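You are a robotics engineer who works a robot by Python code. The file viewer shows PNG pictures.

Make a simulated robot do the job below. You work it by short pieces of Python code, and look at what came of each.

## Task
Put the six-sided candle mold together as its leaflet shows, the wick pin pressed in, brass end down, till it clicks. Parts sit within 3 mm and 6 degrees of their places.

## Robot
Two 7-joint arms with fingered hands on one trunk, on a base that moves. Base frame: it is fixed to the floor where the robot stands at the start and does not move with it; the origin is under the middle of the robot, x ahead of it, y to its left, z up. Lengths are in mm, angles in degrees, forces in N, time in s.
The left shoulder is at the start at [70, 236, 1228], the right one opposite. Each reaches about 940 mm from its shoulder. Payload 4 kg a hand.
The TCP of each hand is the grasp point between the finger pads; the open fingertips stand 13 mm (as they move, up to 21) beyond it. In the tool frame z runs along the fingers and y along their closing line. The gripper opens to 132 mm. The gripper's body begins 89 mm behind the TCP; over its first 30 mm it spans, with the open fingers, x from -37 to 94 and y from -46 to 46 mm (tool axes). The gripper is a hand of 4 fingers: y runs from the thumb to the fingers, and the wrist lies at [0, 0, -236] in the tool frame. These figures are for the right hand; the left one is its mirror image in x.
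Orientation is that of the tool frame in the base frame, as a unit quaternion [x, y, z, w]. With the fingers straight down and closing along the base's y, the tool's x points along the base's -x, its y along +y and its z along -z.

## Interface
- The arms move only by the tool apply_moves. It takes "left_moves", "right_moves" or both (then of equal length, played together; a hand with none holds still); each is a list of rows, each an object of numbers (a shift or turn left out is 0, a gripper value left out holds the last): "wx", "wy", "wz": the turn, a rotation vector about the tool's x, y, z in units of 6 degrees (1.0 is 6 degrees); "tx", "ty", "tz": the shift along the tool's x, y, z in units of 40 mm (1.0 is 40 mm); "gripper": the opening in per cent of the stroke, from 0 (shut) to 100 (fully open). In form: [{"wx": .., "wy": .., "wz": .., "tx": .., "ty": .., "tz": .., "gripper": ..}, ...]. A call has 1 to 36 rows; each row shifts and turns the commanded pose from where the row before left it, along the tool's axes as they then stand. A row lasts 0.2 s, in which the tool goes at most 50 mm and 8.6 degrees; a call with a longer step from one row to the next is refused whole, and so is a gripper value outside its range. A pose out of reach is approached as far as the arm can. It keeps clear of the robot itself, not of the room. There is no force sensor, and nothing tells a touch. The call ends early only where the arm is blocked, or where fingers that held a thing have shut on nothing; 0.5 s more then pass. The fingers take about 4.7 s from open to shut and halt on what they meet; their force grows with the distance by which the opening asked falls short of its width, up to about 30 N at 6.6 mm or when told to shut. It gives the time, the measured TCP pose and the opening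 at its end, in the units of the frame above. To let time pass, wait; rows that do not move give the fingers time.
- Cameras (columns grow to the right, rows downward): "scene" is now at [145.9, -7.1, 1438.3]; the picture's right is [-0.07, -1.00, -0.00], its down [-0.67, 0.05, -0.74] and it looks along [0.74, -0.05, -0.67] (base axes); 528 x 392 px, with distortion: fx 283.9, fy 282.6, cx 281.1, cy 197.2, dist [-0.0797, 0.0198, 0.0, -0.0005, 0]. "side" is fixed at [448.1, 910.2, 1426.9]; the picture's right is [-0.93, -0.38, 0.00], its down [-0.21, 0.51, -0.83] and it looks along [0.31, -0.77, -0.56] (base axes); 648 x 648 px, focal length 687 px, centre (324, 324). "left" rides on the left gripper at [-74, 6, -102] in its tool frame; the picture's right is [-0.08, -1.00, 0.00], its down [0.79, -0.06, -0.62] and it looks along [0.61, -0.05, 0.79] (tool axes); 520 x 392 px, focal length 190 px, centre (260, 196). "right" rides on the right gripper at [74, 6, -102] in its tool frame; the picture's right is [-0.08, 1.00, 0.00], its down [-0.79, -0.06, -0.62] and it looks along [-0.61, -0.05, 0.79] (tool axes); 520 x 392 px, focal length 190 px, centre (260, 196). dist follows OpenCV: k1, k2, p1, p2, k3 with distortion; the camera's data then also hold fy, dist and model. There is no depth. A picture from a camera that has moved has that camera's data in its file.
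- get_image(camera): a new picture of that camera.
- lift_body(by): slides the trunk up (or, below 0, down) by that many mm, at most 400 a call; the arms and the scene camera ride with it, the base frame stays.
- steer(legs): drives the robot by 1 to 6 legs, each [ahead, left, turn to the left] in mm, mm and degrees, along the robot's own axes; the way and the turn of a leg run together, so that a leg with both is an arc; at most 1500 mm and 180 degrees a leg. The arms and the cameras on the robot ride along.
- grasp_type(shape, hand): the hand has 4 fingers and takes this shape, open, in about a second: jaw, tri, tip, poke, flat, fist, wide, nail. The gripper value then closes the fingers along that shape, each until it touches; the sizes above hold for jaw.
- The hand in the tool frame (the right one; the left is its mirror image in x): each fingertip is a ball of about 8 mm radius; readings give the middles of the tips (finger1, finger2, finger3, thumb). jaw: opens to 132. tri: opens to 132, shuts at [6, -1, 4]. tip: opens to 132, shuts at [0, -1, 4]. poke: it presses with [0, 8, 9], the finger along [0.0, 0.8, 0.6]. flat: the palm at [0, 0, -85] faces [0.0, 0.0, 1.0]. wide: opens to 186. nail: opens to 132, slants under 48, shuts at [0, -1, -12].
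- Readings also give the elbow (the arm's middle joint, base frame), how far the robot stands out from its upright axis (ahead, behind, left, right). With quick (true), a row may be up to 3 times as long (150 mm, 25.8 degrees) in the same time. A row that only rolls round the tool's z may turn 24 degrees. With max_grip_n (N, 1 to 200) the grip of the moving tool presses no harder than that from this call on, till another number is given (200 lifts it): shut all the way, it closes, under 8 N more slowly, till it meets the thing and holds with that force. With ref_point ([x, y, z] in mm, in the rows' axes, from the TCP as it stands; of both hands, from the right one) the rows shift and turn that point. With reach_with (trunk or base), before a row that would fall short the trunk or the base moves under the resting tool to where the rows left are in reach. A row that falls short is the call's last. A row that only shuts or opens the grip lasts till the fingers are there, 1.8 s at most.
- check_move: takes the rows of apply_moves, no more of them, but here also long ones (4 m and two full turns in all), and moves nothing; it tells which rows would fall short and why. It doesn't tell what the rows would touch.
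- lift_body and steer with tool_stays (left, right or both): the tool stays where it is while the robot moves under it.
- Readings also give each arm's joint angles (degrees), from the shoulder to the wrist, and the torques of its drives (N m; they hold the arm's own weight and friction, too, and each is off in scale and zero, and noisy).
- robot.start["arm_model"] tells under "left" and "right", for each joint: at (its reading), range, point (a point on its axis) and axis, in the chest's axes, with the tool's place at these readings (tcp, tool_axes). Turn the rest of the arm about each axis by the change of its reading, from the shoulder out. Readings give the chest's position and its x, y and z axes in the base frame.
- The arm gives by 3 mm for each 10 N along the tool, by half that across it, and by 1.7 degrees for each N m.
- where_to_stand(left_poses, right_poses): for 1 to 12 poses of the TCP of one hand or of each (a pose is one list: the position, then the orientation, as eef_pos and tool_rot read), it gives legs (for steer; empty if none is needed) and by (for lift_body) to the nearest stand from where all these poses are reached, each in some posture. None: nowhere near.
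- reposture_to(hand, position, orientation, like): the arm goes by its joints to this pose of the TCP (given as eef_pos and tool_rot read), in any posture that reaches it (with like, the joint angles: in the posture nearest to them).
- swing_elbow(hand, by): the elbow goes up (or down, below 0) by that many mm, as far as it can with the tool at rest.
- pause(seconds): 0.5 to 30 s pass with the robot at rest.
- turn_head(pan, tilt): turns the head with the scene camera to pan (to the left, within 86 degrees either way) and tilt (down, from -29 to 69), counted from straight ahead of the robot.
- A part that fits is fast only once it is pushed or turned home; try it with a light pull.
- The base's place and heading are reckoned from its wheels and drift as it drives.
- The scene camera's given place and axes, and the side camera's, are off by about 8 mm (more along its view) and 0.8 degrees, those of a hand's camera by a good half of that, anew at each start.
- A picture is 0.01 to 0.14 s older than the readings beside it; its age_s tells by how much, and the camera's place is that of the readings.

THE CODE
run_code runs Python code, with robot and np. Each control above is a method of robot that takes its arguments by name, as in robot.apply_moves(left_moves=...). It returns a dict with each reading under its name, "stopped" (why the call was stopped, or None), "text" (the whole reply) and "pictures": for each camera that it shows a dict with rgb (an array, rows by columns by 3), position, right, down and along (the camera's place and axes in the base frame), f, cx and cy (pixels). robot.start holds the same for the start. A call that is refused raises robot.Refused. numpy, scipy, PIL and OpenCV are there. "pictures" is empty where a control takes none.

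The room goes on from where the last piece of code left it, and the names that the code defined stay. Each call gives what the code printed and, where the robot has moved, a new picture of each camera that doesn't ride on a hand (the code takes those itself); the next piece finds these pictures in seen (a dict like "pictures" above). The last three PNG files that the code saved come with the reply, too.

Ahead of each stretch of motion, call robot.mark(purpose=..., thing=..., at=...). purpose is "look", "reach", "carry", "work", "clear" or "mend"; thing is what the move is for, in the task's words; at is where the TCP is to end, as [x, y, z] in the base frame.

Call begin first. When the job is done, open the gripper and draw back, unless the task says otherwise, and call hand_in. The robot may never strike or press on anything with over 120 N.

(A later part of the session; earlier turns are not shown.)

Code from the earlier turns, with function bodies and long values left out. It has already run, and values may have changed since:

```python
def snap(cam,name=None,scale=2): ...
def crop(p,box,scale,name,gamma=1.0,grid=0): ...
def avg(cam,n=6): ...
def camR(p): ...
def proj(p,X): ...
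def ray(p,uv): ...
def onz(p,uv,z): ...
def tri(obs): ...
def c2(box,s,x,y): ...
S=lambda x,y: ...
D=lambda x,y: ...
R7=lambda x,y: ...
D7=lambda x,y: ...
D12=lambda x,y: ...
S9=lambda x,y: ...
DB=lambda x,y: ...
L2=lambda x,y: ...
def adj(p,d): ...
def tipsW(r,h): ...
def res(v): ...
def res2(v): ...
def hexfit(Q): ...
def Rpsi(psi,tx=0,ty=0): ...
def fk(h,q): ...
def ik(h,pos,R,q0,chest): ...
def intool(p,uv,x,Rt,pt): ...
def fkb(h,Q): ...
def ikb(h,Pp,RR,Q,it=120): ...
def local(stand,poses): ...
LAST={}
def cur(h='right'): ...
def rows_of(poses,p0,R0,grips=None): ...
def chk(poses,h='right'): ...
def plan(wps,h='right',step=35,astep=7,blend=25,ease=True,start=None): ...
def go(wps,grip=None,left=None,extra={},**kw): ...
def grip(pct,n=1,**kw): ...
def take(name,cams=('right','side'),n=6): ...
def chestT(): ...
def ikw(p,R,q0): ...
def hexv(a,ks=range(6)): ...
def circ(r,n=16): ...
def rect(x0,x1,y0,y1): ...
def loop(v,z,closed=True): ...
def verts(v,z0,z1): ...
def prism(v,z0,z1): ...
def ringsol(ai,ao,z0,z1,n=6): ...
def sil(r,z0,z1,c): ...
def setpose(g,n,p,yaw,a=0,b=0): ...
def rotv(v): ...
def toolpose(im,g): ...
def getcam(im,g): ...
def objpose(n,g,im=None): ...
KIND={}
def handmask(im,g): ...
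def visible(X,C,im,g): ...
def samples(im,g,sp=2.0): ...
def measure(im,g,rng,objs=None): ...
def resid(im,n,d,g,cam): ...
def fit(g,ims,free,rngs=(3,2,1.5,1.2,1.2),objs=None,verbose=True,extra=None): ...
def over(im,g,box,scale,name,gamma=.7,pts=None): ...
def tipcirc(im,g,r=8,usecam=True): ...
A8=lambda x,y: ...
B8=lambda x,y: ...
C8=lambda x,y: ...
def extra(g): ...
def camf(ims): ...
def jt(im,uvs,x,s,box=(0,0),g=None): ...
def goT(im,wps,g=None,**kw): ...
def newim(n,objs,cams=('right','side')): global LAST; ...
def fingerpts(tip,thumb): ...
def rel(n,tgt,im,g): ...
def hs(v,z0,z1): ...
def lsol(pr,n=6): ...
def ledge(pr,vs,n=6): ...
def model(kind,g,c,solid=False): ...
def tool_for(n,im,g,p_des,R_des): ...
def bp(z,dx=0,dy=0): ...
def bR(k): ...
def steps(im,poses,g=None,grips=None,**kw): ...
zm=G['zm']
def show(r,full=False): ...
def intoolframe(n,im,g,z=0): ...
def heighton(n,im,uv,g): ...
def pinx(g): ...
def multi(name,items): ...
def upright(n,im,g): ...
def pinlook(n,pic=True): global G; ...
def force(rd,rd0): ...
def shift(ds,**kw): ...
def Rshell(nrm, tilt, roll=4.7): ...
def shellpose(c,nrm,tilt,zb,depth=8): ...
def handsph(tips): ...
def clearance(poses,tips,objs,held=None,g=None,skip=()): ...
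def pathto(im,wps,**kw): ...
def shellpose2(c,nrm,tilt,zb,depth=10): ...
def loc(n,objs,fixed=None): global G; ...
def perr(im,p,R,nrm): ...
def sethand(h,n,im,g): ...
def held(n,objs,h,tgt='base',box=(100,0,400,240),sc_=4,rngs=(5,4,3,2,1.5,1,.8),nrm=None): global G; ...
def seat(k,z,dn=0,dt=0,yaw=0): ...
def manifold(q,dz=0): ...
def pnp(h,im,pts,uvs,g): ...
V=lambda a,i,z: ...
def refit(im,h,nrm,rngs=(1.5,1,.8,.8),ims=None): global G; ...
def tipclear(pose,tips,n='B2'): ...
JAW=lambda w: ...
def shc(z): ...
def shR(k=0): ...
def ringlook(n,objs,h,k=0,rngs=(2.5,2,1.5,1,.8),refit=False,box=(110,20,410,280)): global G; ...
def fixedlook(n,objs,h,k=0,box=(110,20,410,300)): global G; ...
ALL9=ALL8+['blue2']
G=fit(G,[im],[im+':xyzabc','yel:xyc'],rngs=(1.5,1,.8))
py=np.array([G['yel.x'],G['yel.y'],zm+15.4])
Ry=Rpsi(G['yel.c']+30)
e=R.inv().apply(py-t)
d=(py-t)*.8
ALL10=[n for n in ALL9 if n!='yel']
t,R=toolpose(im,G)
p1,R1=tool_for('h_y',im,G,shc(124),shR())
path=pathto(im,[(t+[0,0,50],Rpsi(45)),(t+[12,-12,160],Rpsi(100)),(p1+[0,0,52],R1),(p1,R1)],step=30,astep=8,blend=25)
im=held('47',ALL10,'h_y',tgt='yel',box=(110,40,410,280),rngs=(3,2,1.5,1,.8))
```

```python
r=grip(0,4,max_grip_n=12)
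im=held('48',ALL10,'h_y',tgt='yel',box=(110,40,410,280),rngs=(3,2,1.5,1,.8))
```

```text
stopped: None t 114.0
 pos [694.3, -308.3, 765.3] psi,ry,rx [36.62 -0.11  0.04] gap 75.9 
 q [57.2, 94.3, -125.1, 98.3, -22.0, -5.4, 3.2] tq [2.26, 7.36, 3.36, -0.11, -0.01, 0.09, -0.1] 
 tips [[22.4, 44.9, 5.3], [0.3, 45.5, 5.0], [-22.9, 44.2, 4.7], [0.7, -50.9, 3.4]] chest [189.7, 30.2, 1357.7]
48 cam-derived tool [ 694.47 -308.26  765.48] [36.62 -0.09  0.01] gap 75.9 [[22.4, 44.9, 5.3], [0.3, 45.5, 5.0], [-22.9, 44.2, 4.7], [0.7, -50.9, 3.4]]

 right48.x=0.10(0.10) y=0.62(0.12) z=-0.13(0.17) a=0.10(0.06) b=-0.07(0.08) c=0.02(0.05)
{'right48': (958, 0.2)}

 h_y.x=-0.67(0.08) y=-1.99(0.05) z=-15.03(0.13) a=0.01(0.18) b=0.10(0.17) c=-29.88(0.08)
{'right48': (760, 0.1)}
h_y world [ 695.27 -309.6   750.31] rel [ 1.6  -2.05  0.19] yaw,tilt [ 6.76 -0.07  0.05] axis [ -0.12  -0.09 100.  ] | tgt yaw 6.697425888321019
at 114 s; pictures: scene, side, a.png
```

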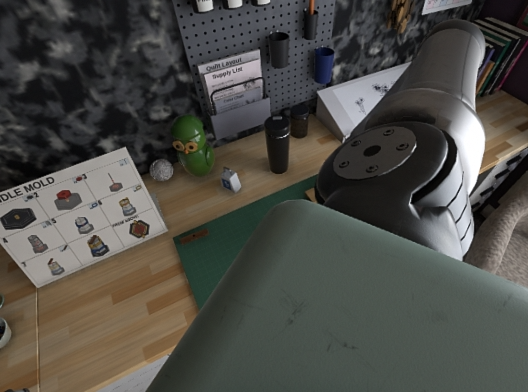

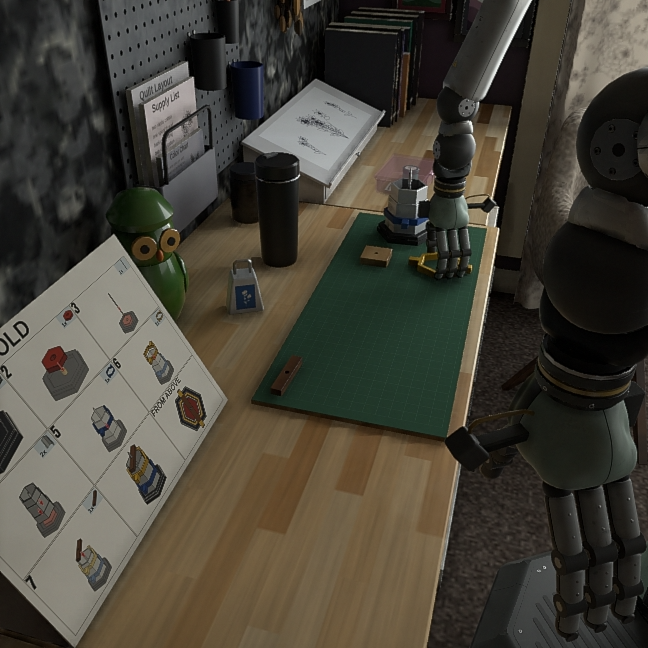

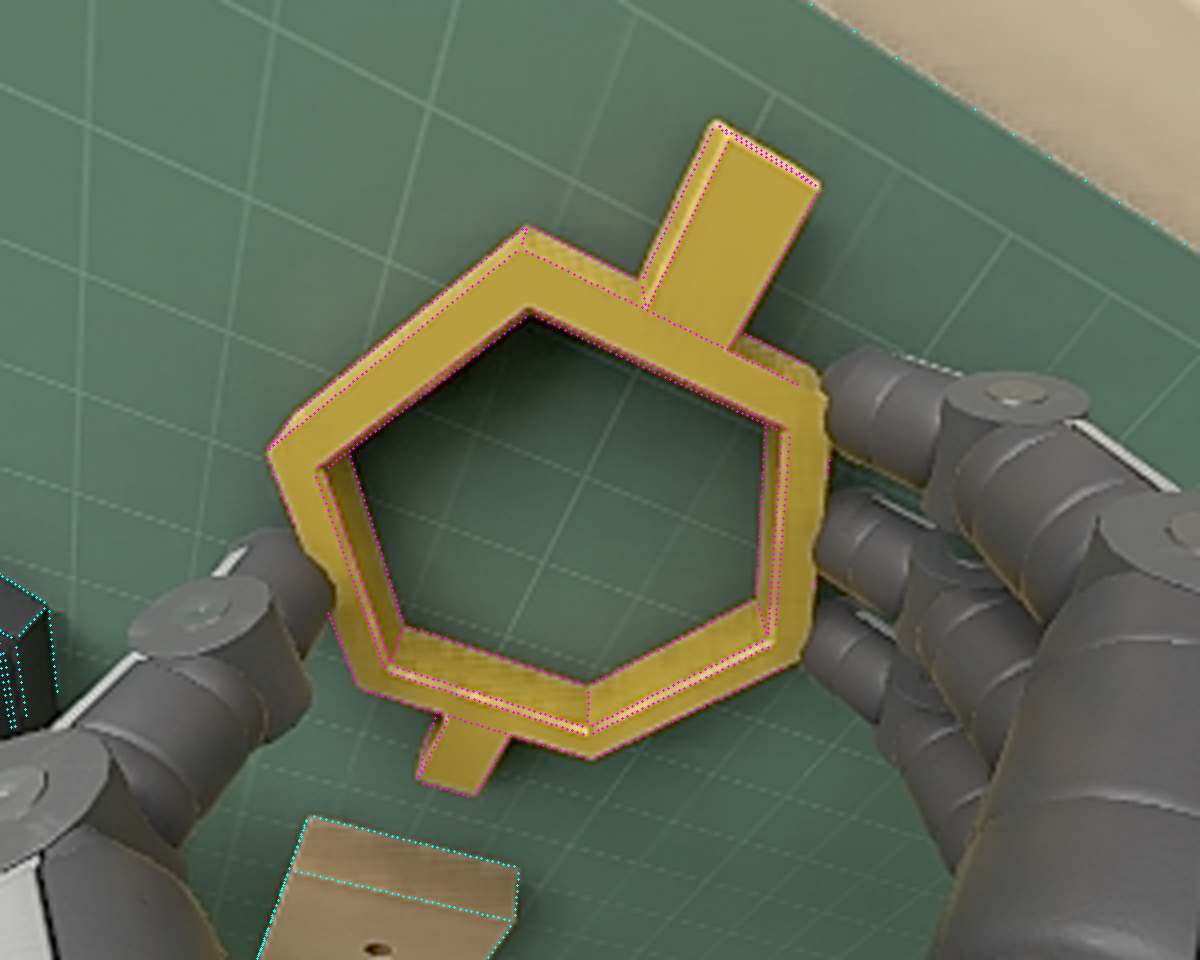

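```python
t,R=toolpose(im,G); p1,R1=tool_for('h_y',im,G,shc(125),shR())
robot.mark(purpose='carry',thing='yellow ring onto the upper step of the shell',at=list(map(float,p1-[0,0,38.3])))
path=pathto(im,[(t+[0,0,50],Rpsi(45)),(t+[12,-12,160],Rpsi(100)),(p1+[0,0,51],R1),(p1,R1)],step=30,astep=8,blend=25)
r=steps(im,path)
im=ringlook('49',ALL10,'h_y',refit=True)
```

```text
stopped: None t 117.8
 pos [805.8, -432.6, 889.0] psi,ry,rx [131.74   0.31   0.14] gap 76.3 
 q [45.7, 103.5, -97.1, 77.9, -41.4, 18.8, -109.1] tq [1.49, 12.61, 4.98, -1.85, 0.09, -0.05, -0.07] 
 tips [[22.4, 44.9, 5.3], [0.3, 45.5, 5.0], [-22.9, 44.2, 4.7], [0.7, -50.9, 3.4]] chest [189.6, 30.0, 1357.8]
49 cam-derived tool [ 806.08 -432.67  889.29] [131.75   0.29   0.13] gap 76.3 [[22.4, 44.9, 5.3], [0.3, 45.5, 5.0], [-22.9, 44.2, 4.7], [0.7, -50.9, 3.4]]

 right49.x=-0.73(0.10) y=-0.37(0.10) z=-0.46(0.16) a=-0.05(0.05) b=0.10(0.06) c=-0.04(0.06)
{'right49': (1137, 0.2)}

 right49.x=-0.80(0.14) y=-0.33(0.14) z=-0.22(0.25) a=-0.07(0.06) b=0.07(0.07) c=-0.04(0.06)
 A2.x=806.82(0.14) y=-433.68(0.15) c=281.89(0.33)
 B2.x=806.83(0.17) y=-433.69(0.27) c=101.87(0.42)
{'right49': (1142, 0.19)}

 h_y.x=-0.62(0.09) y=-2.04(0.06) z=-15.16(0.15) a=-0.09(0.20) b=-0.05(0.18) c=-29.81(0.09)
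{'right49': (757, 0.17)}
OFFSET [  0.29   1.6  123.78] rot [0.15 0.33 0.02]
at 118 s; pictures: scene, side, a.png
```

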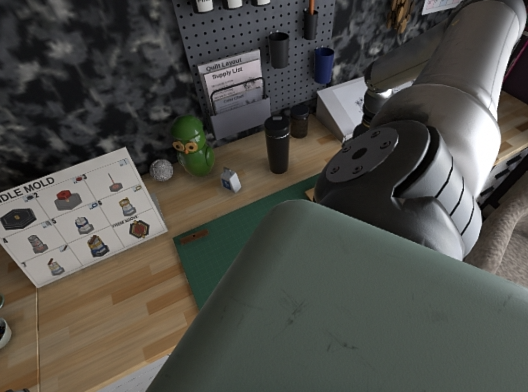

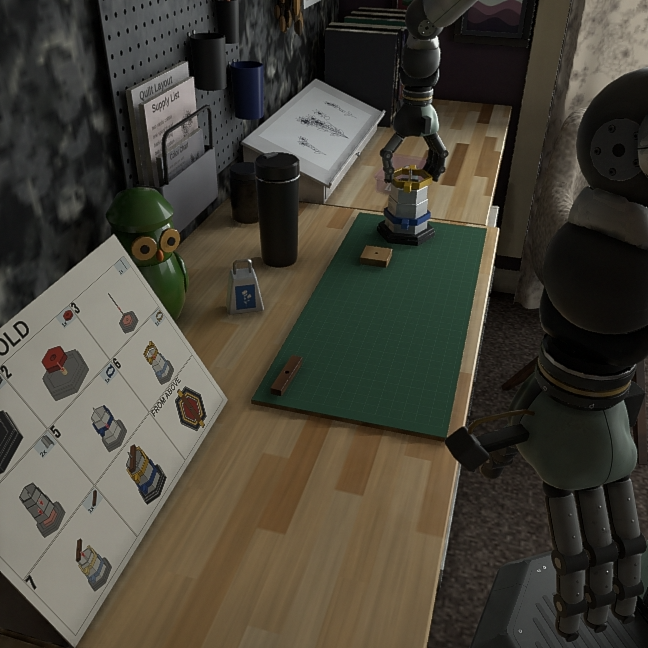

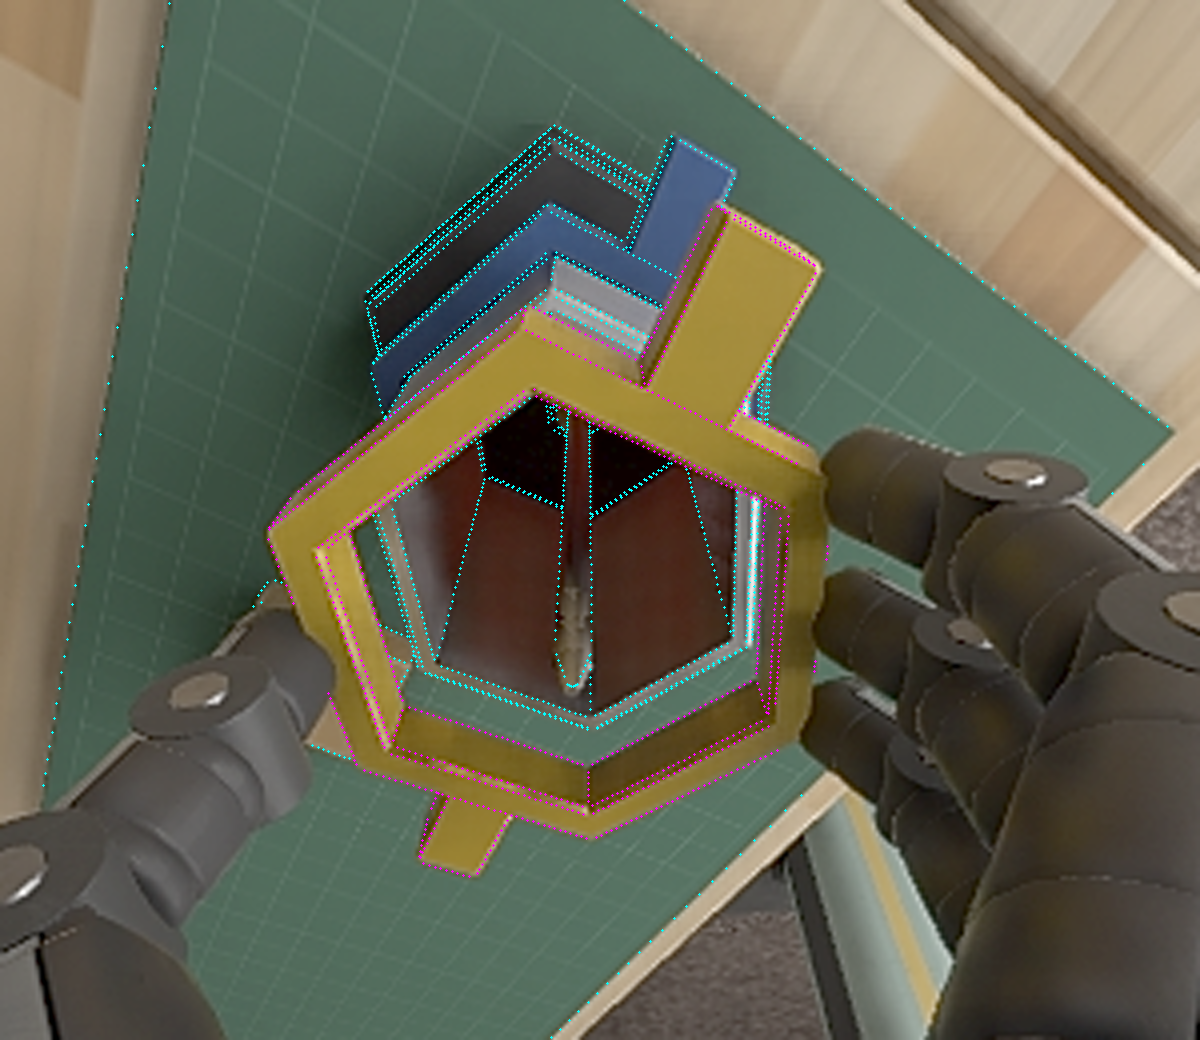

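```python
Rn=objpose('h_y',G,im)[1]
r=steps(im,[tool_for('h_y',im,G,shc(z)+[0,dy,0],Rn) for z,dy in ((122.3,.5),(120.3,.2),(118.7,.2))])
im=fixedlook('50',ALL10,'h_y')
p,Rn=objpose('h_y',G,im); assert np.linalg.norm((p-shc(0))[:2])<1.5
r=steps(im,[tool_for('h_y',im,G,shc(z),Rn) for z in (117.8,116.3,114.8,113,110.5,107.5)])
im=fixedlook('51',ALL10,'h_y')
```

```text
stopped: None t 118.6
 pos [803.7, -433.5, 883.6] psi,ry,rx [131.74   0.26  -0.01] gap 76.3 
 q [45.5, 103.1, -97.9, 77.7, -40.3, 18.7, -108.7] tq [1.27, 12.3, 4.77, -2.17, 0.01, -0.05, -0.05] 
 tips [[22.4, 44.9, 5.3], [0.3, 45.5, 5.0], [-22.9, 44.2, 4.7], [0.7, -50.9, 3.4]] chest [189.7, 30.0, 1357.8]
50 cam-derived tool [ 803.8  -433.49  883.9 ] [131.75   0.24  -0.01] gap 76.3 [[22.4, 44.9, 5.3], [0.3, 45.5, 5.0], [-22.9, 44.2, 4.7], [0.7, -50.9, 3.4]]

 right50.x=0.11(0.09) y=-0.34(0.09) z=0.20(0.14) a=-0.03(0.05) b=0.03(0.06) c=-0.03(0.05)
{'right50': (1153, 0.19)}

 h_y.x=-0.67(0.09) y=-2.02(0.05) z=-15.10(0.14) a=-0.09(0.20) b=0.03(0.18) c=-29.77(0.09)
{'right50': (763, 0.17)}
OFFSET [ -1.06   0.75 118.82] rot [0.05 0.24 0.03]
stopped: None t 120.1
 pos [805.9, -435.9, 872.5] psi,ry,rx [131.74   0.21   0.09] gap 76.3 
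 q [45.0, 101.4, -99.2, 75.8, -38.6, 19.5, -108.2] tq [1.46, 12.44, 4.46, -2.69, 0.17, -0.25, -0.1] 
 tips [[22.4, 44.9, 5.3], [0.3, 45.5, 5.0], [-22.9, 44.2, 4.7], [0.7, -50.9, 3.4]] chest [189.4, 30.3, 1357.8]
51 cam-derived tool [ 806.31 -435.61  872.98] [131.71   0.24   0.06] gap 76.3 [[22.4, 44.9, 5.3], [0.3, 45.5, 5.0], [-22.9, 44.2, 4.7], [0.7, -50.9, 3.4]]

 right51.x=-0.60(0.07) y=0.27(0.08) z=0.50(0.13) a=-0.07(0.05) b=0.01(0.05) c=0.01(0.05)
{'right51': (1225, 0.2)}

 h_y.x=-0.48(0.10) y=-2.03(0.06) z=-15.20(0.15) a=-0.12(0.23) b=-0.36(0.19) c=-29.76(0.09)
{'right51': (642, 0.14)}
OFFSET [  0.75  -0.76 108.2 ] rot [0.08 0.22 0.02]
at 120 s; pictures: scene, side, a.png
```

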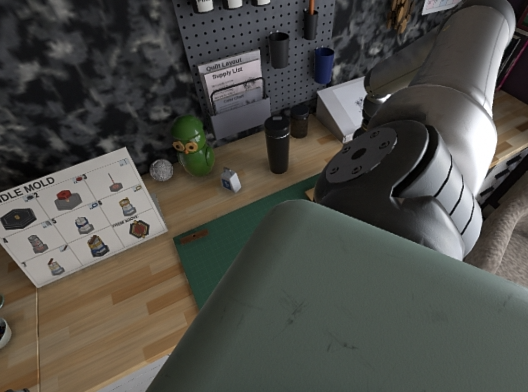

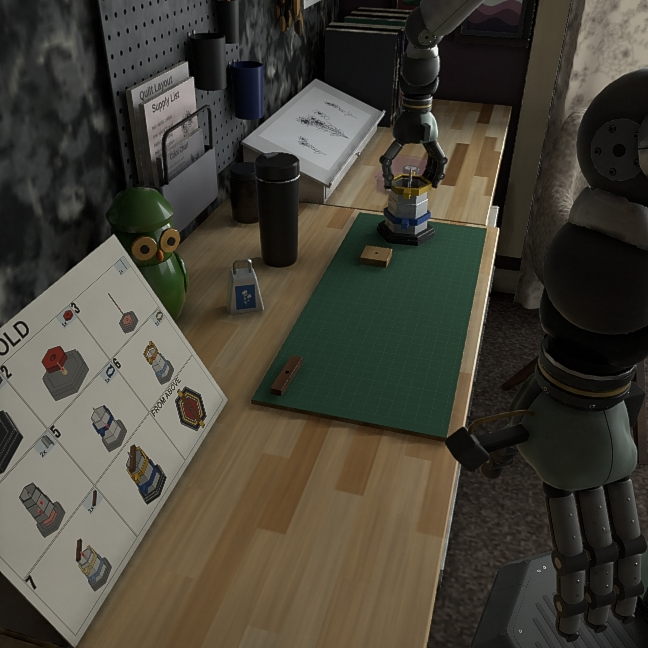

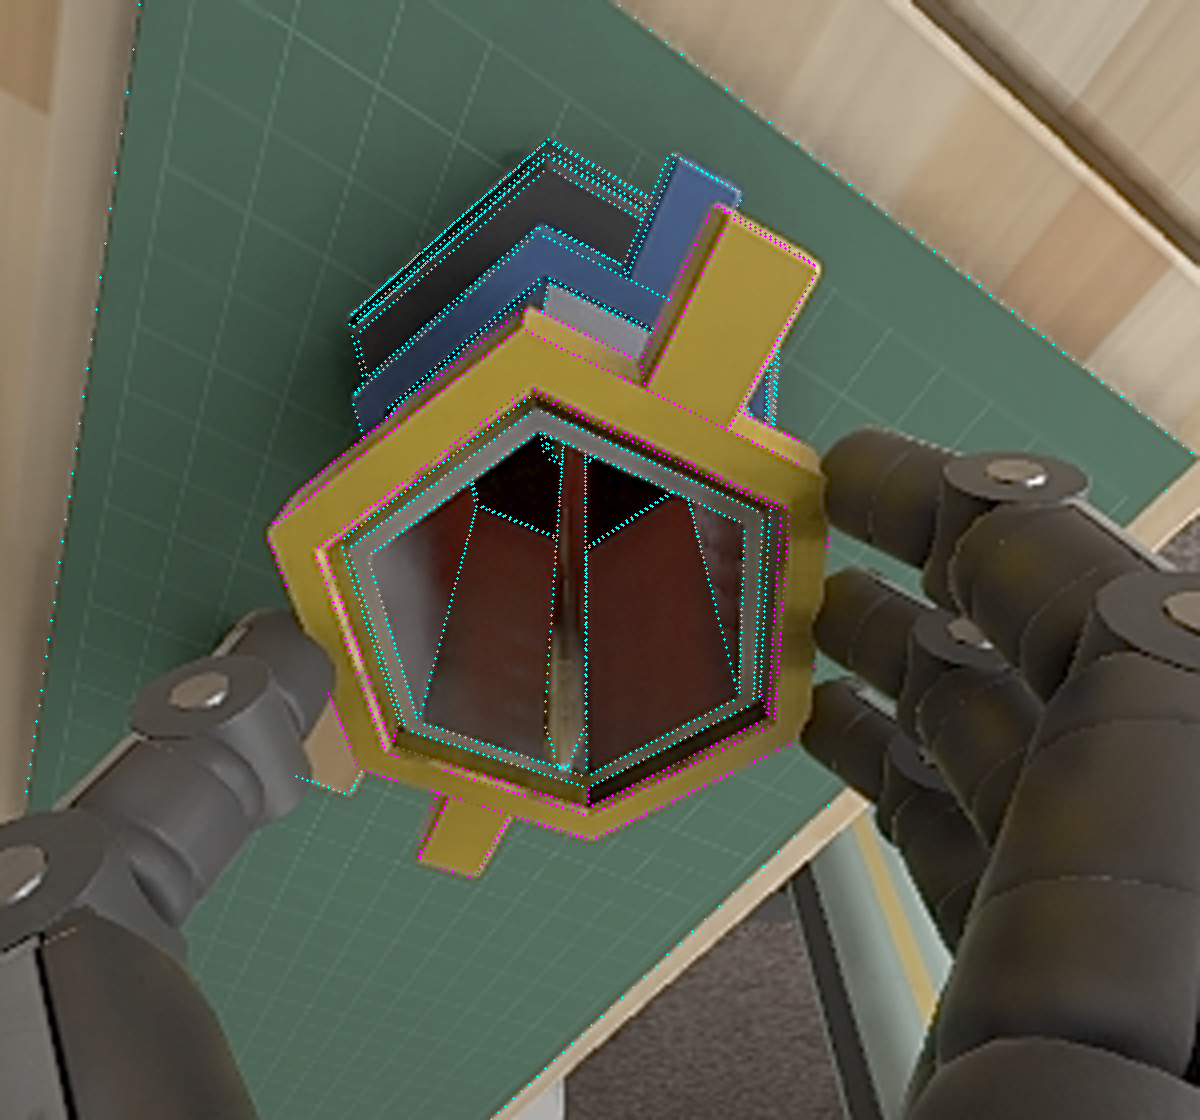

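```python
Rn=objpose('h_y',G,im)[1]
r=steps(im,[tool_for('h_y',im,G,shc(z)+[.2,-.2,0],Rn) for z in (106,102,97.5,93.5,90.3,88,86.5)])
im=fixedlook('52',ALL10,'h_y')
assert objpose('h_y',G,im)[0][2]-zm<89
robot.mark(purpose='clear',thing='yellow ring',at=list(map(float,shc(180))))
r=grip(75,2)
KIND['yel2']='yel'; setpose(G,'yel2',shc(86.6)-[0,0,zm],shR().as_euler('zyx',degrees=True)[0]); ALL11=ALL10+['yel2']
im=loc('53',ALL11,ALL10)
G1=fit(G,[im],[im+':xyzabc','yel2:xyzabc','A2:xyzc','B2:xyzc','base:xyc','blue2:xyzc'],rngs=(1.5,1,.8)); over(im,G1,(110,20,410,340),3.5,'b',.6); over('side53',G1,(360,150,460,255),8,'c',.6)
```

```text
stopped: None t 121.7
 pos [805.5, -436.0, 852.3] psi,ry,rx [131.74   0.21   0.09] gap 76.0 
 q [44.0, 98.8, -101.8, 74.0, -34.6, 19.9, -106.5] tq [1.4, 12.44, 3.83, -2.61, -0.15, -0.11, -0.11] 
 tips [[22.4, 44.9, 5.3], [0.2, 44.9, 5.5], [-22.9, 44.2, 4.7], [-0.4, -51.5, 3.0]] chest [189.6, 30.2, 1357.9]
52 cam-derived tool [ 805.63 -435.52  852.33] [131.7    0.21   0.09] gap 76.0 [[22.4, 44.9, 5.3], [0.2, 44.9, 5.5], [-22.9, 44.2, 4.7], [-0.4, -51.5, 3.0]]

 right52.x=-1.16(0.05) y=0.10(0.05) z=-0.11(0.10) a=-0.13(0.04) b=0.07(0.04) c=-0.00(0.05)
{'right52': (1336, 0.2)}

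 h_y.x=-0.66(0.11) y=-2.22(0.13) z=-15.44(0.31) a=-0.38(0.40) b=0.34(0.26) c=-29.78(0.12)
{'right52': (406, 0.09)}
OFFSET [-0.5  -0.85 86.94] rot [0.06 0.25 0.01]
stopped: None t 123.5
 pos [805.6, -436.3, 852.0] psi,ry,rx [131.74   0.26  -0.01] gap 98.7 
 q [43.9, 98.8, -101.8, 73.9, -34.6, 19.9, -106.5] tq [2.23, 13.16, 4.35, -2.17, -0.05, 0.02, -0.1] 
 tips [[22.4, 57.0, 4.5], [0.5, 56.9, 6.1], [-23.4, 57.5, 6.2], [-0.5, -58.9, 4.4]] chest [189.5, 30.1, 1357.8]
53 cam-derived tool [ 805.7  -435.8   852.03] [131.7    0.24   0.02] gap 98.7 [[22.4, 57.0, 4.5], [0.5, 56.9, 6.1], [-23.4, 57.5, 6.2], [-0.5, -58.9, 4.4]]

 right53.x=-1.17(0.04) y=0.27(0.05) z=-0.19(0.10) a=-0.09(0.04) b=0.05(0.04) c=0.00(0.05)
{'right53': (1415, 0.2)}

 right53.x=-0.67(0.13) y=-0.27(0.14) z=-0.52(0.18) a=0.01(0.06) b=0.09(0.07) c=-0.02(0.07)
 yel2.x=806.98(0.16) y=-434.91(0.16) z=86.21(0.30) a=0.05(0.25) b=-0.09(0.33) c=101.87(0.12)
 A2.x=807.37(0.18) y=-434.29(0.18) z=11.86(0.36) c=281.86(0.20)
 B2.x=807.34(0.27) y=-434.27(0.48) z=11.90(0.43) c=101.81(0.30)
 base.x=807.17(0.17) y=-434.67(0.18) c=41.81(0.29)
 blue2.x=807.13(0.17) y=-433.89(0.18) z=39.04(0.95) c=102.81(0.20)
{'right53': (1820, 0.17)}
at 124 s; pictures: scene, side, a.png, b.png, c.png
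```

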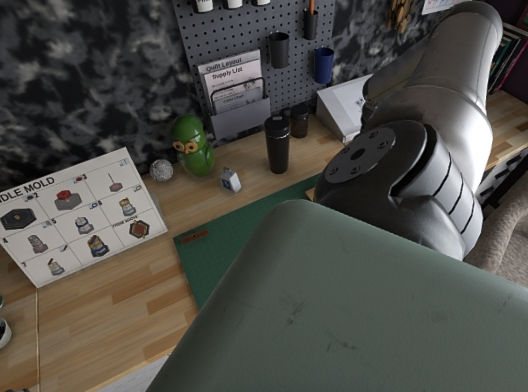

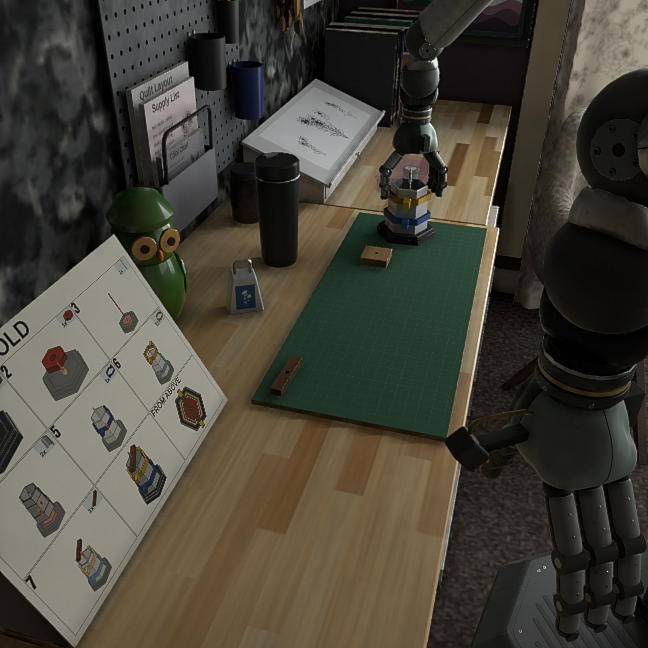

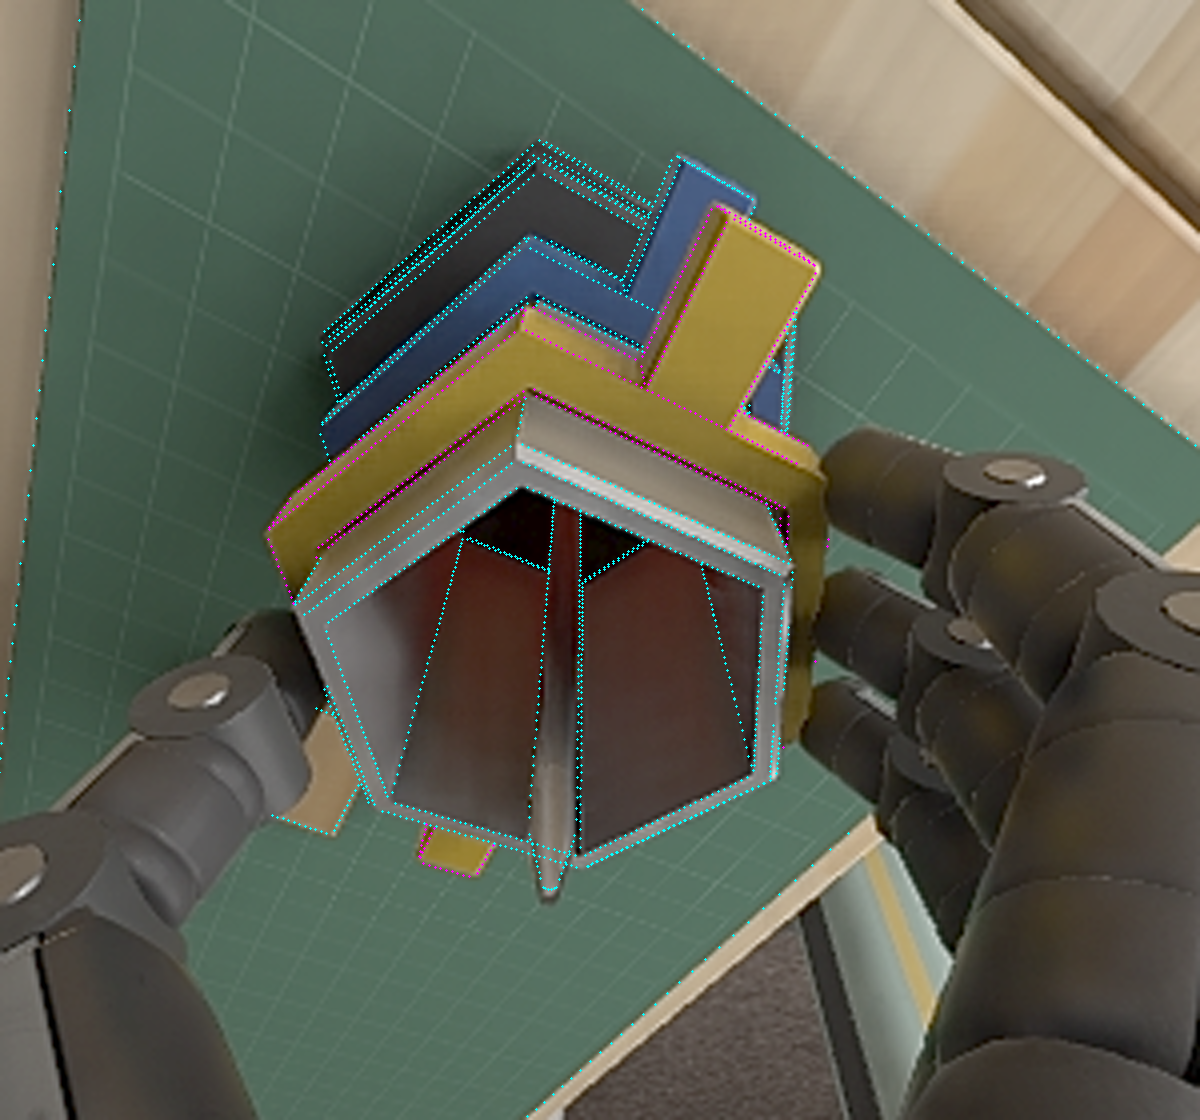

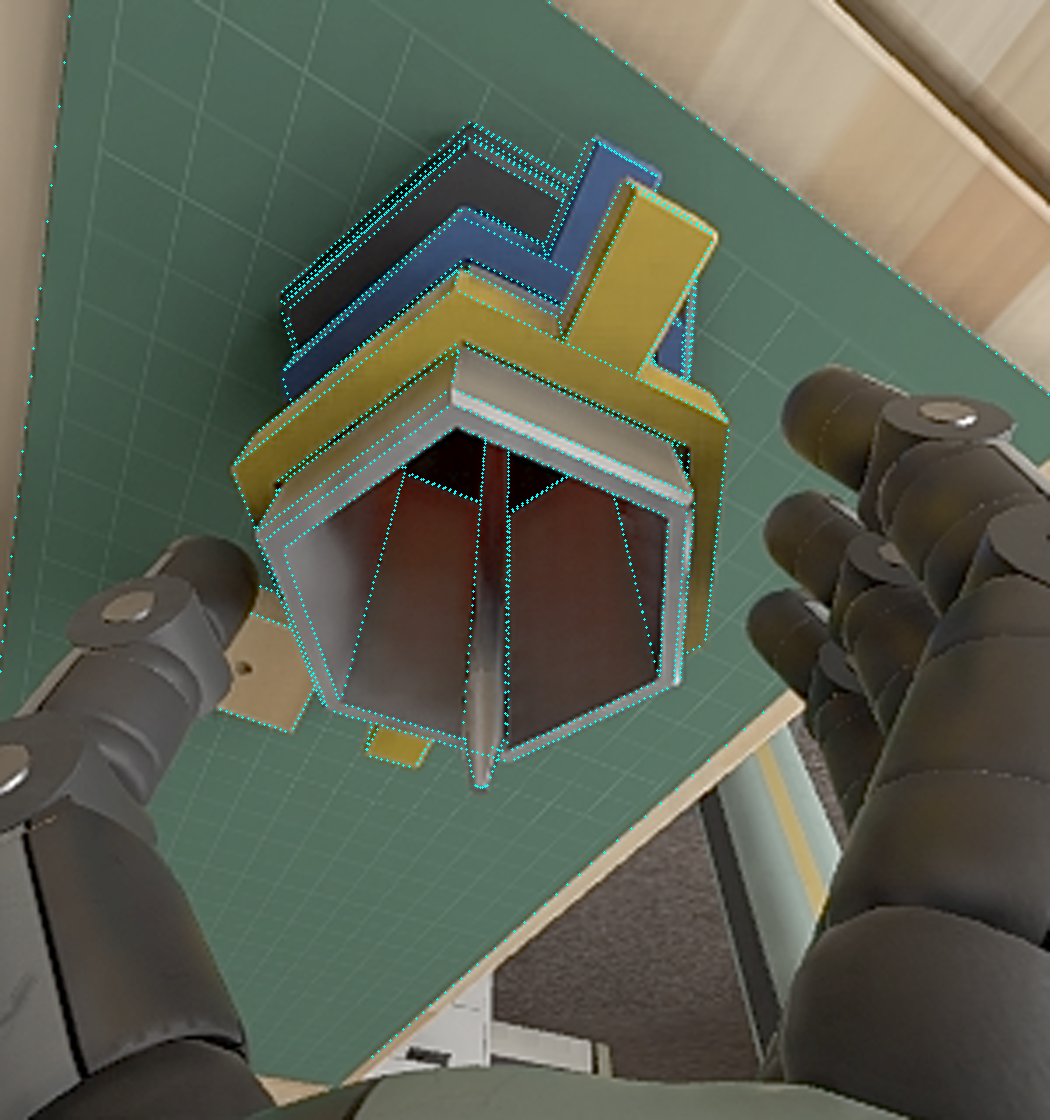

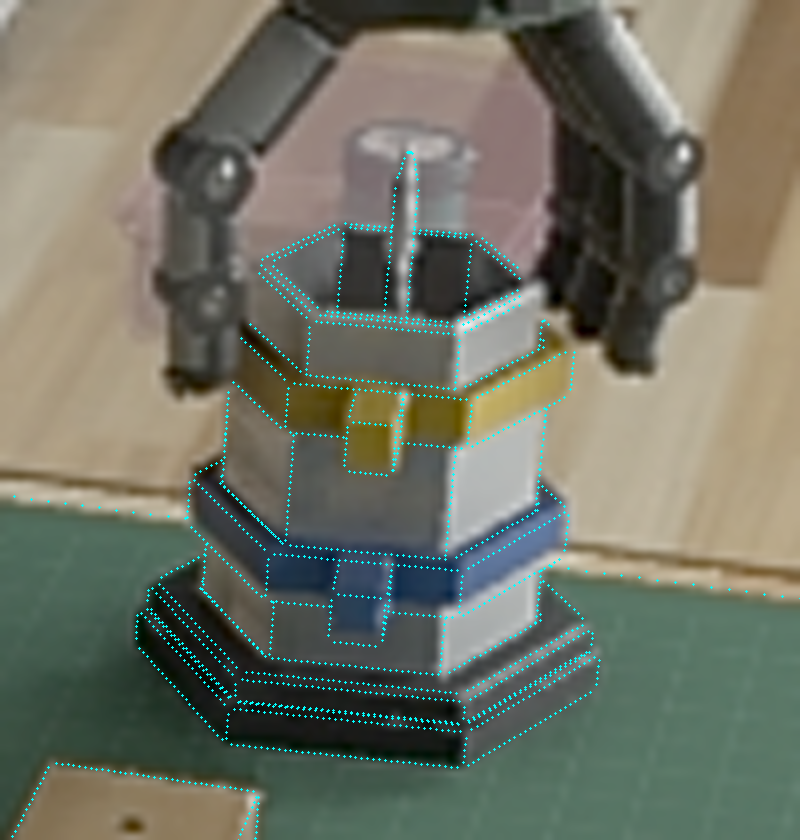

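```python
import inspect
t,R=toolpose(im,G); print(t)
bx,by,bc=G['bar.x'],G['bar.y'],G['bar.c']
wps=[(np.array([t[0],t[1],zm+190]),R),(np.array([bx-5,by-170,zm+150]),Rpsi(bc+4)),(np.array([bx,by,zm+85]),Rpsi(bc)),(np.array([bx,by,zm+52]),Rpsi(bc))]
poses=pathto(im,wps,step=35,blend=12)
for p,Q in poses: print(np.round(p-[0,0,zm],1), np.round(np.degrees((Q*Rpsi(0).inv()).as_rotvec()),1))
print(robot.check_move(right_moves=rows_of(poses,t,R))['text'][:400])
```

```text
[ 804.52 -435.53  851.84]
[ 804.5 -435.5  118.4] [  0.3   0.2 131.7]
[ 804.5 -435.5  148.4] [  0.3   0.2 131.7]
[ 804.5 -435.2  181.5] [  0.3   0.2 131.7]
[ 805.4 -410.5  187.5] [  0.3   0.2 129.6]
[ 806.6 -377.3  184.3] [  0.3   0.2 126.8]
[ 807.8 -344.1  181. ] [  0.2   0.2 124. ]
[ 808.9 -310.9  177.8] [  0.2   0.2 121.1]
[ 810.1 -277.7  174.6] [  0.2   0.1 118.3]
[ 811.3 -244.5  171.3] [  0.2   0.1 115.5]
[ 812.5 -211.3  168.1] [  0.1   0.1 112.7]
[ 813.7 -178.1  164.8] [  0.1   0.1 109.9]
[ 814.8 -144.9  161.6] [  0.1   0.1 107.1]
[ 816.  -111.7  158.3] [  0.1   0.  104.2]
[817.2 -78.5 155.1] [  0.    0.  101.4]
[818.4 -45.3 151.8] [ 0.   0.  98.6]
[819.4 -13.  144.7] [ 0.   0.  96.7]
[820.3  18.1 132.8] [ 0.  0. 96.]
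[821.3  49.3 120.9] [ 0.   0.  95.3]
[822.2  80.4 109. ] [ 0.   0.  94.5]
[823.1 111.6  97. ] [ 0.   0.  93.8]
[823.9 140.1  83.3] [ 0.   0.  93.1]
[824.  143.1  62. ] [ 0.  0. 93.]
[824.  143.1  52. ] [ 0.  0. 93.]
every row is in reach
right fingertips at the last pose, as now bent (base frame): [[769.0, 118.0, 798.0], [768.0, 141.0, 797.0], [766.0, 164.0, 797.0], [883.0, 147.0, 799.0]]
at 124 s; pictures: scene, side
```

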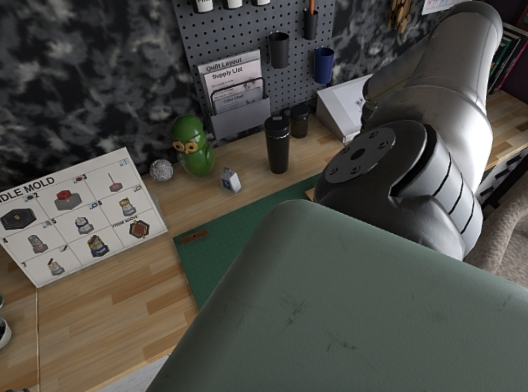

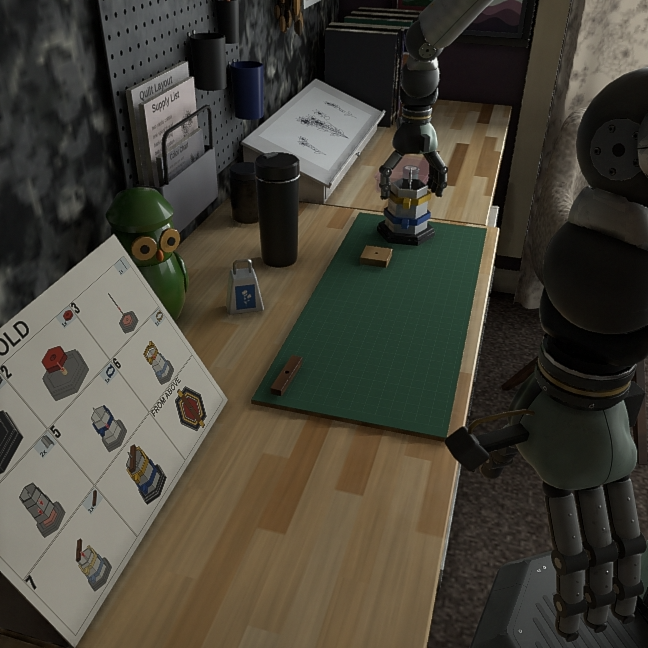

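```python
robot.mark(purpose='reach',thing='wooden bar',at=[float(bx),float(by),float(zm+13.6)])
wps=[(np.array([t[0],t[1],zm+190]),R),(np.array([bx-5,by-170,zm+150]),Rpsi(bc+8)),(np.array([bx,by,zm+80]),Rpsi(bc)),(np.array([bx,by,zm+48]),Rpsi(bc))]
poses=pathto(im,wps,step=35,blend=14)
grips=[75]*4+[30]*(len(poses)-4)
steps(im,poses,grips=grips)
im=loc('54',['mat','bar'],fixed=['mat'])
print(toolpose(im,G)[0]-[0,0,zm])
over(im,G,(0,0,520,392),2,'a',.6)
```

```text
stopped: None t 128.6
 pos [823.4, 144.1, 799.4] psi,ry,rx [93.4   0.08 -0.08] gap 39.6 
 q [58.1, 40.2, -79.1, 65.7, -70.0, -17.3, -32.8] tq [19.14, 3.42, 7.0, 1.29, 0.04, 0.03, -0.04] 
 tips [[22.6, 27.0, 4.1], [0.0, 27.8, 5.1], [-23.5, 27.9, 5.8], [0.4, -28.8, 2.9]] chest [191.0, 32.8, 1358.1]
54 cam-derived tool [823.6  143.98 799.2 ] [93.38  0.12 -0.09] gap 39.6 [[22.6, 27.0, 4.1], [0.0, 27.8, 5.1], [-23.5, 27.9, 5.8], [0.4, -28.8, 2.9]]

 right54.x=-0.19(0.38) y=-0.31(0.42) z=-0.32(0.42) a=-0.03(0.12) b=-0.01(0.11) c=0.02(0.10)
{'right54': (39, 0.29)}
[823.41 143.67  48.76]
at 129 s; pictures: scene, side, a.png
```

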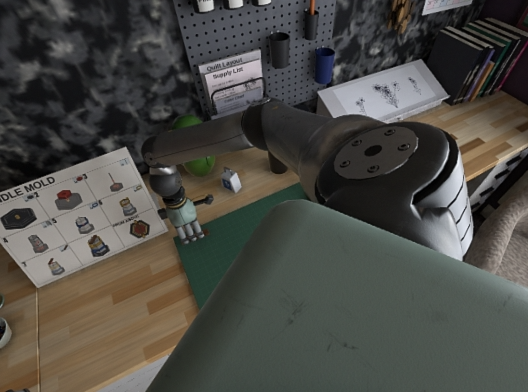

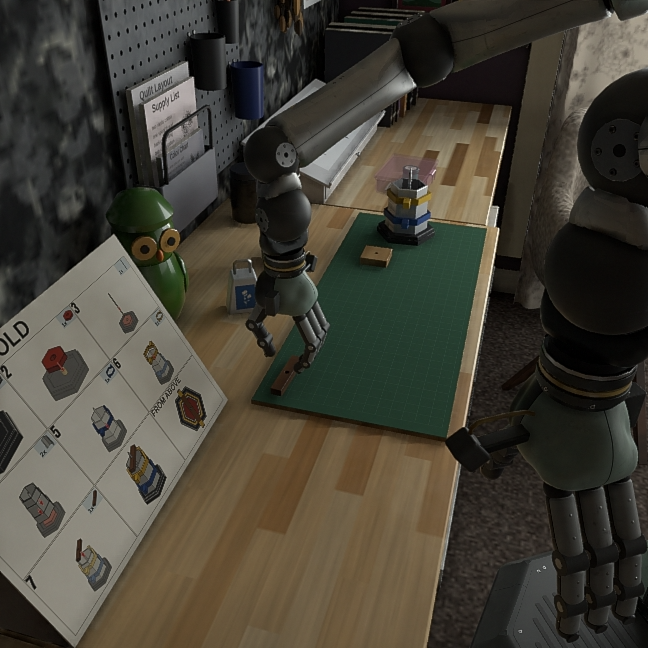

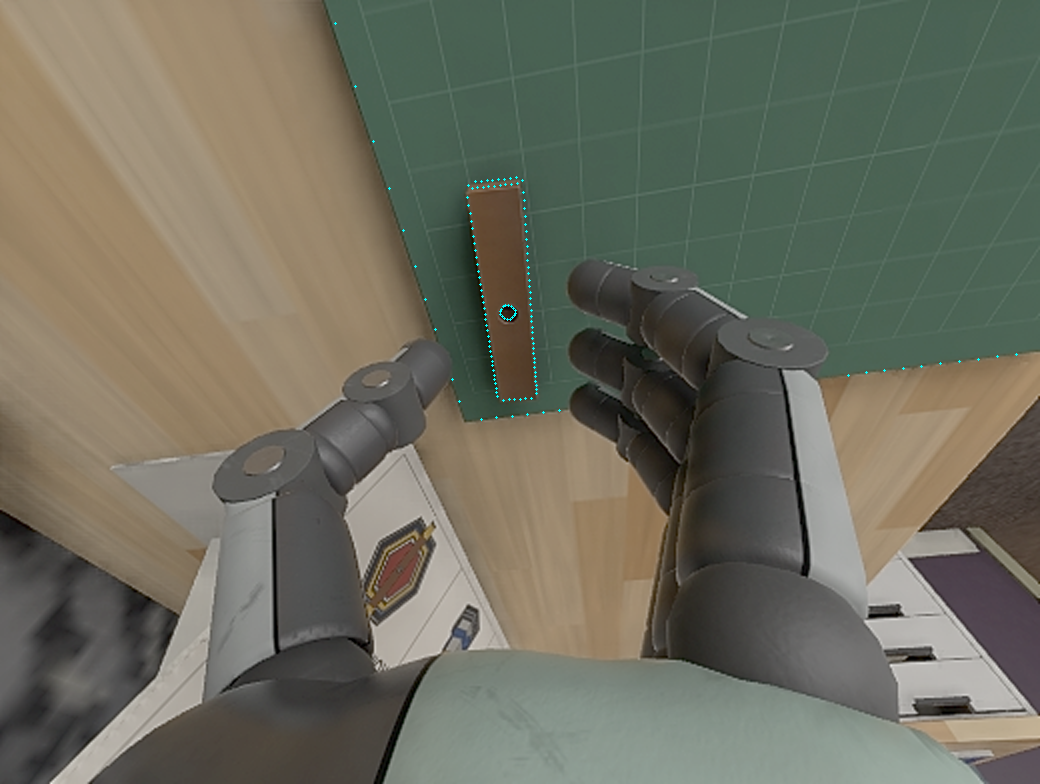

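```python
G1=fit(G,[im,'side54'],['bar:xyc','w_'],objs=['bar'],rngs=(3,2,1.5,1,.8))
multi('a',[(im,None,(215,75,290,215),7),(im,G1,(215,75,290,215),7)])
multi('b',[(im,None,(165,245,250,330),9)])
```

```text
bar.x=824.27(0.09) y=143.80(0.25) c=93.88(0.17)
 w_L=45.49(0.26) w_w=8.69(0.08) w_h=11.71(0.41) w_r=3.51(0.32)
{'right54': (210, 0.19), 'side54': (75, 0.17)}
at 129 s; pictures: a.png, b.png
```

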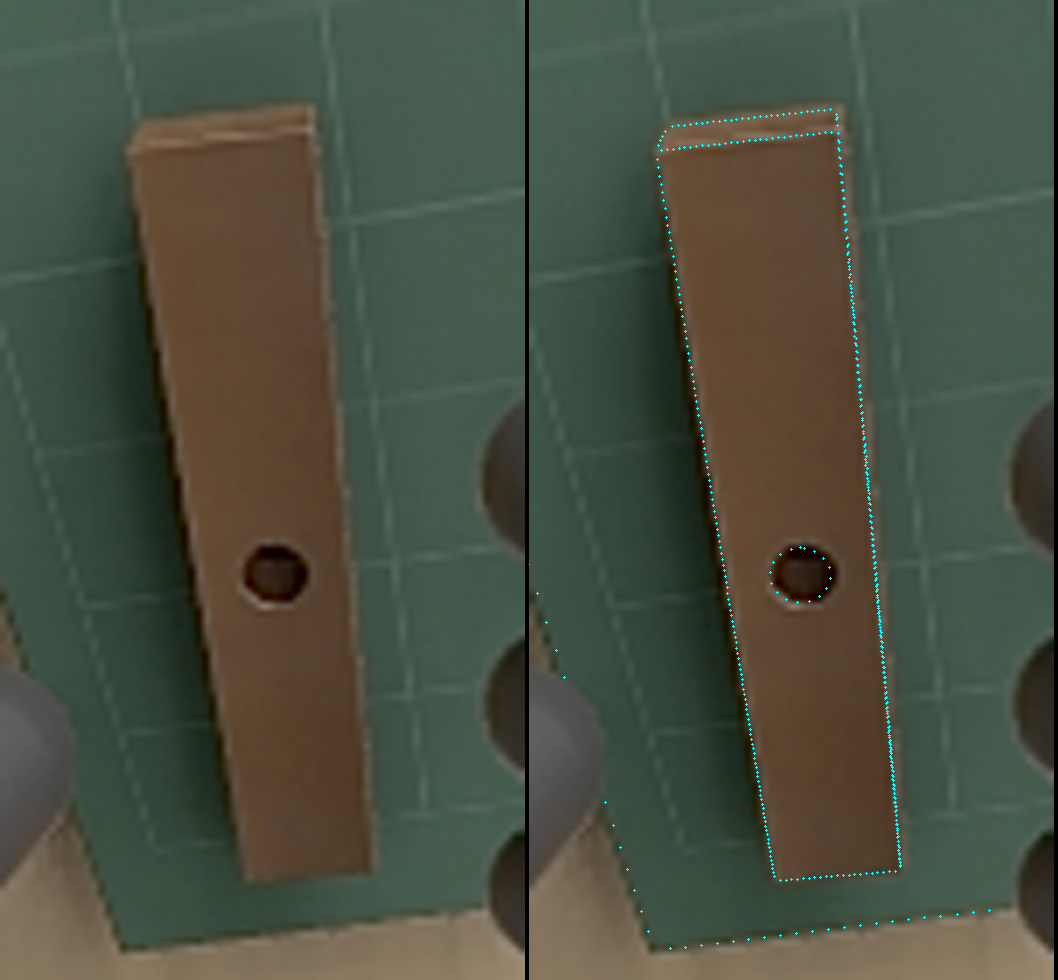

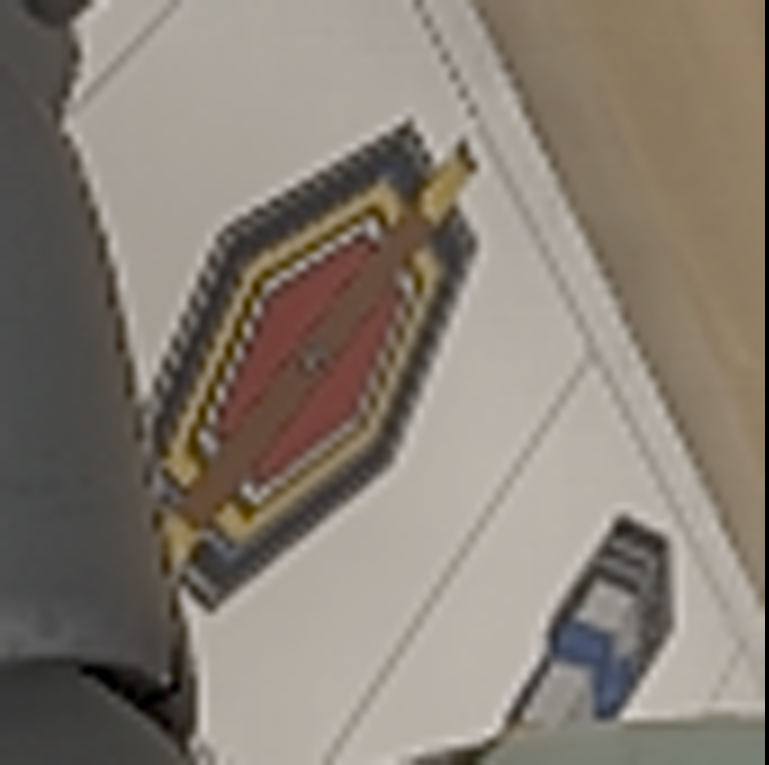

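```python
G=G1; G['w_w']=8.9; G['w_r']=3.65
G=fit(G,[im],['bar:xyc'],objs=['bar'],rngs=(1.5,1,.8))
bx,by,bc=G['bar.x'],G['bar.y'],G['bar.c']
Rg=rotv([0,2,0])*Rpsi(bc); pg=np.array([bx-1.0,by,zm+13.4])
poses=pathto(im,[(pg,Rg)],step=14)
steps(im,poses,grips=[24]*len(poses))
im=loc('55',['mat','bar'])
print(toolpose(im,G)[0]-[0,0,zm], pg-[0,0,zm])
over(im,G,(140,40,380,260),4,'a',.6)
```

```text
bar.x=824.30(0.09) y=143.86(0.17) c=93.81(0.21)
{'right54': (209, 0.3)}
stopped: None t 130.0
 pos [823.3, 145.0, 763.3] psi,ry,rx [93.64  1.71  0.35] gap 32.1 
 q [56.3, 36.5, -80.3, 57.1, -66.0, -14.4, -38.4] tq [19.16, 3.41, 6.33, 1.34, -0.01, 0.03, -0.05] 
 tips [[23.1, 23.9, 4.7], [0.0, 24.2, 5.2], [-22.7, 23.9, 4.7], [0.1, -24.2, 2.4]] chest [190.7, 32.9, 1358.1]
55 cam-derived tool [823.29 144.94 763.74] [93.69  1.7   0.37] gap 32.1 [[23.1, 23.9, 4.7], [0.0, 24.2, 5.2], [-22.7, 23.9, 4.7], [0.1, -24.2, 2.4]]

 right55.x=1.02(0.08) y=0.10(0.15) z=-0.19(0.29) a=-0.01(0.11) b=-0.03(0.09) c=0.05(0.09)
{'right55': (210, 0.21)}
[824.31 145.04  13.43] [823.3  143.86  13.4 ]
at 130 s; pictures: scene, side, a.png
```

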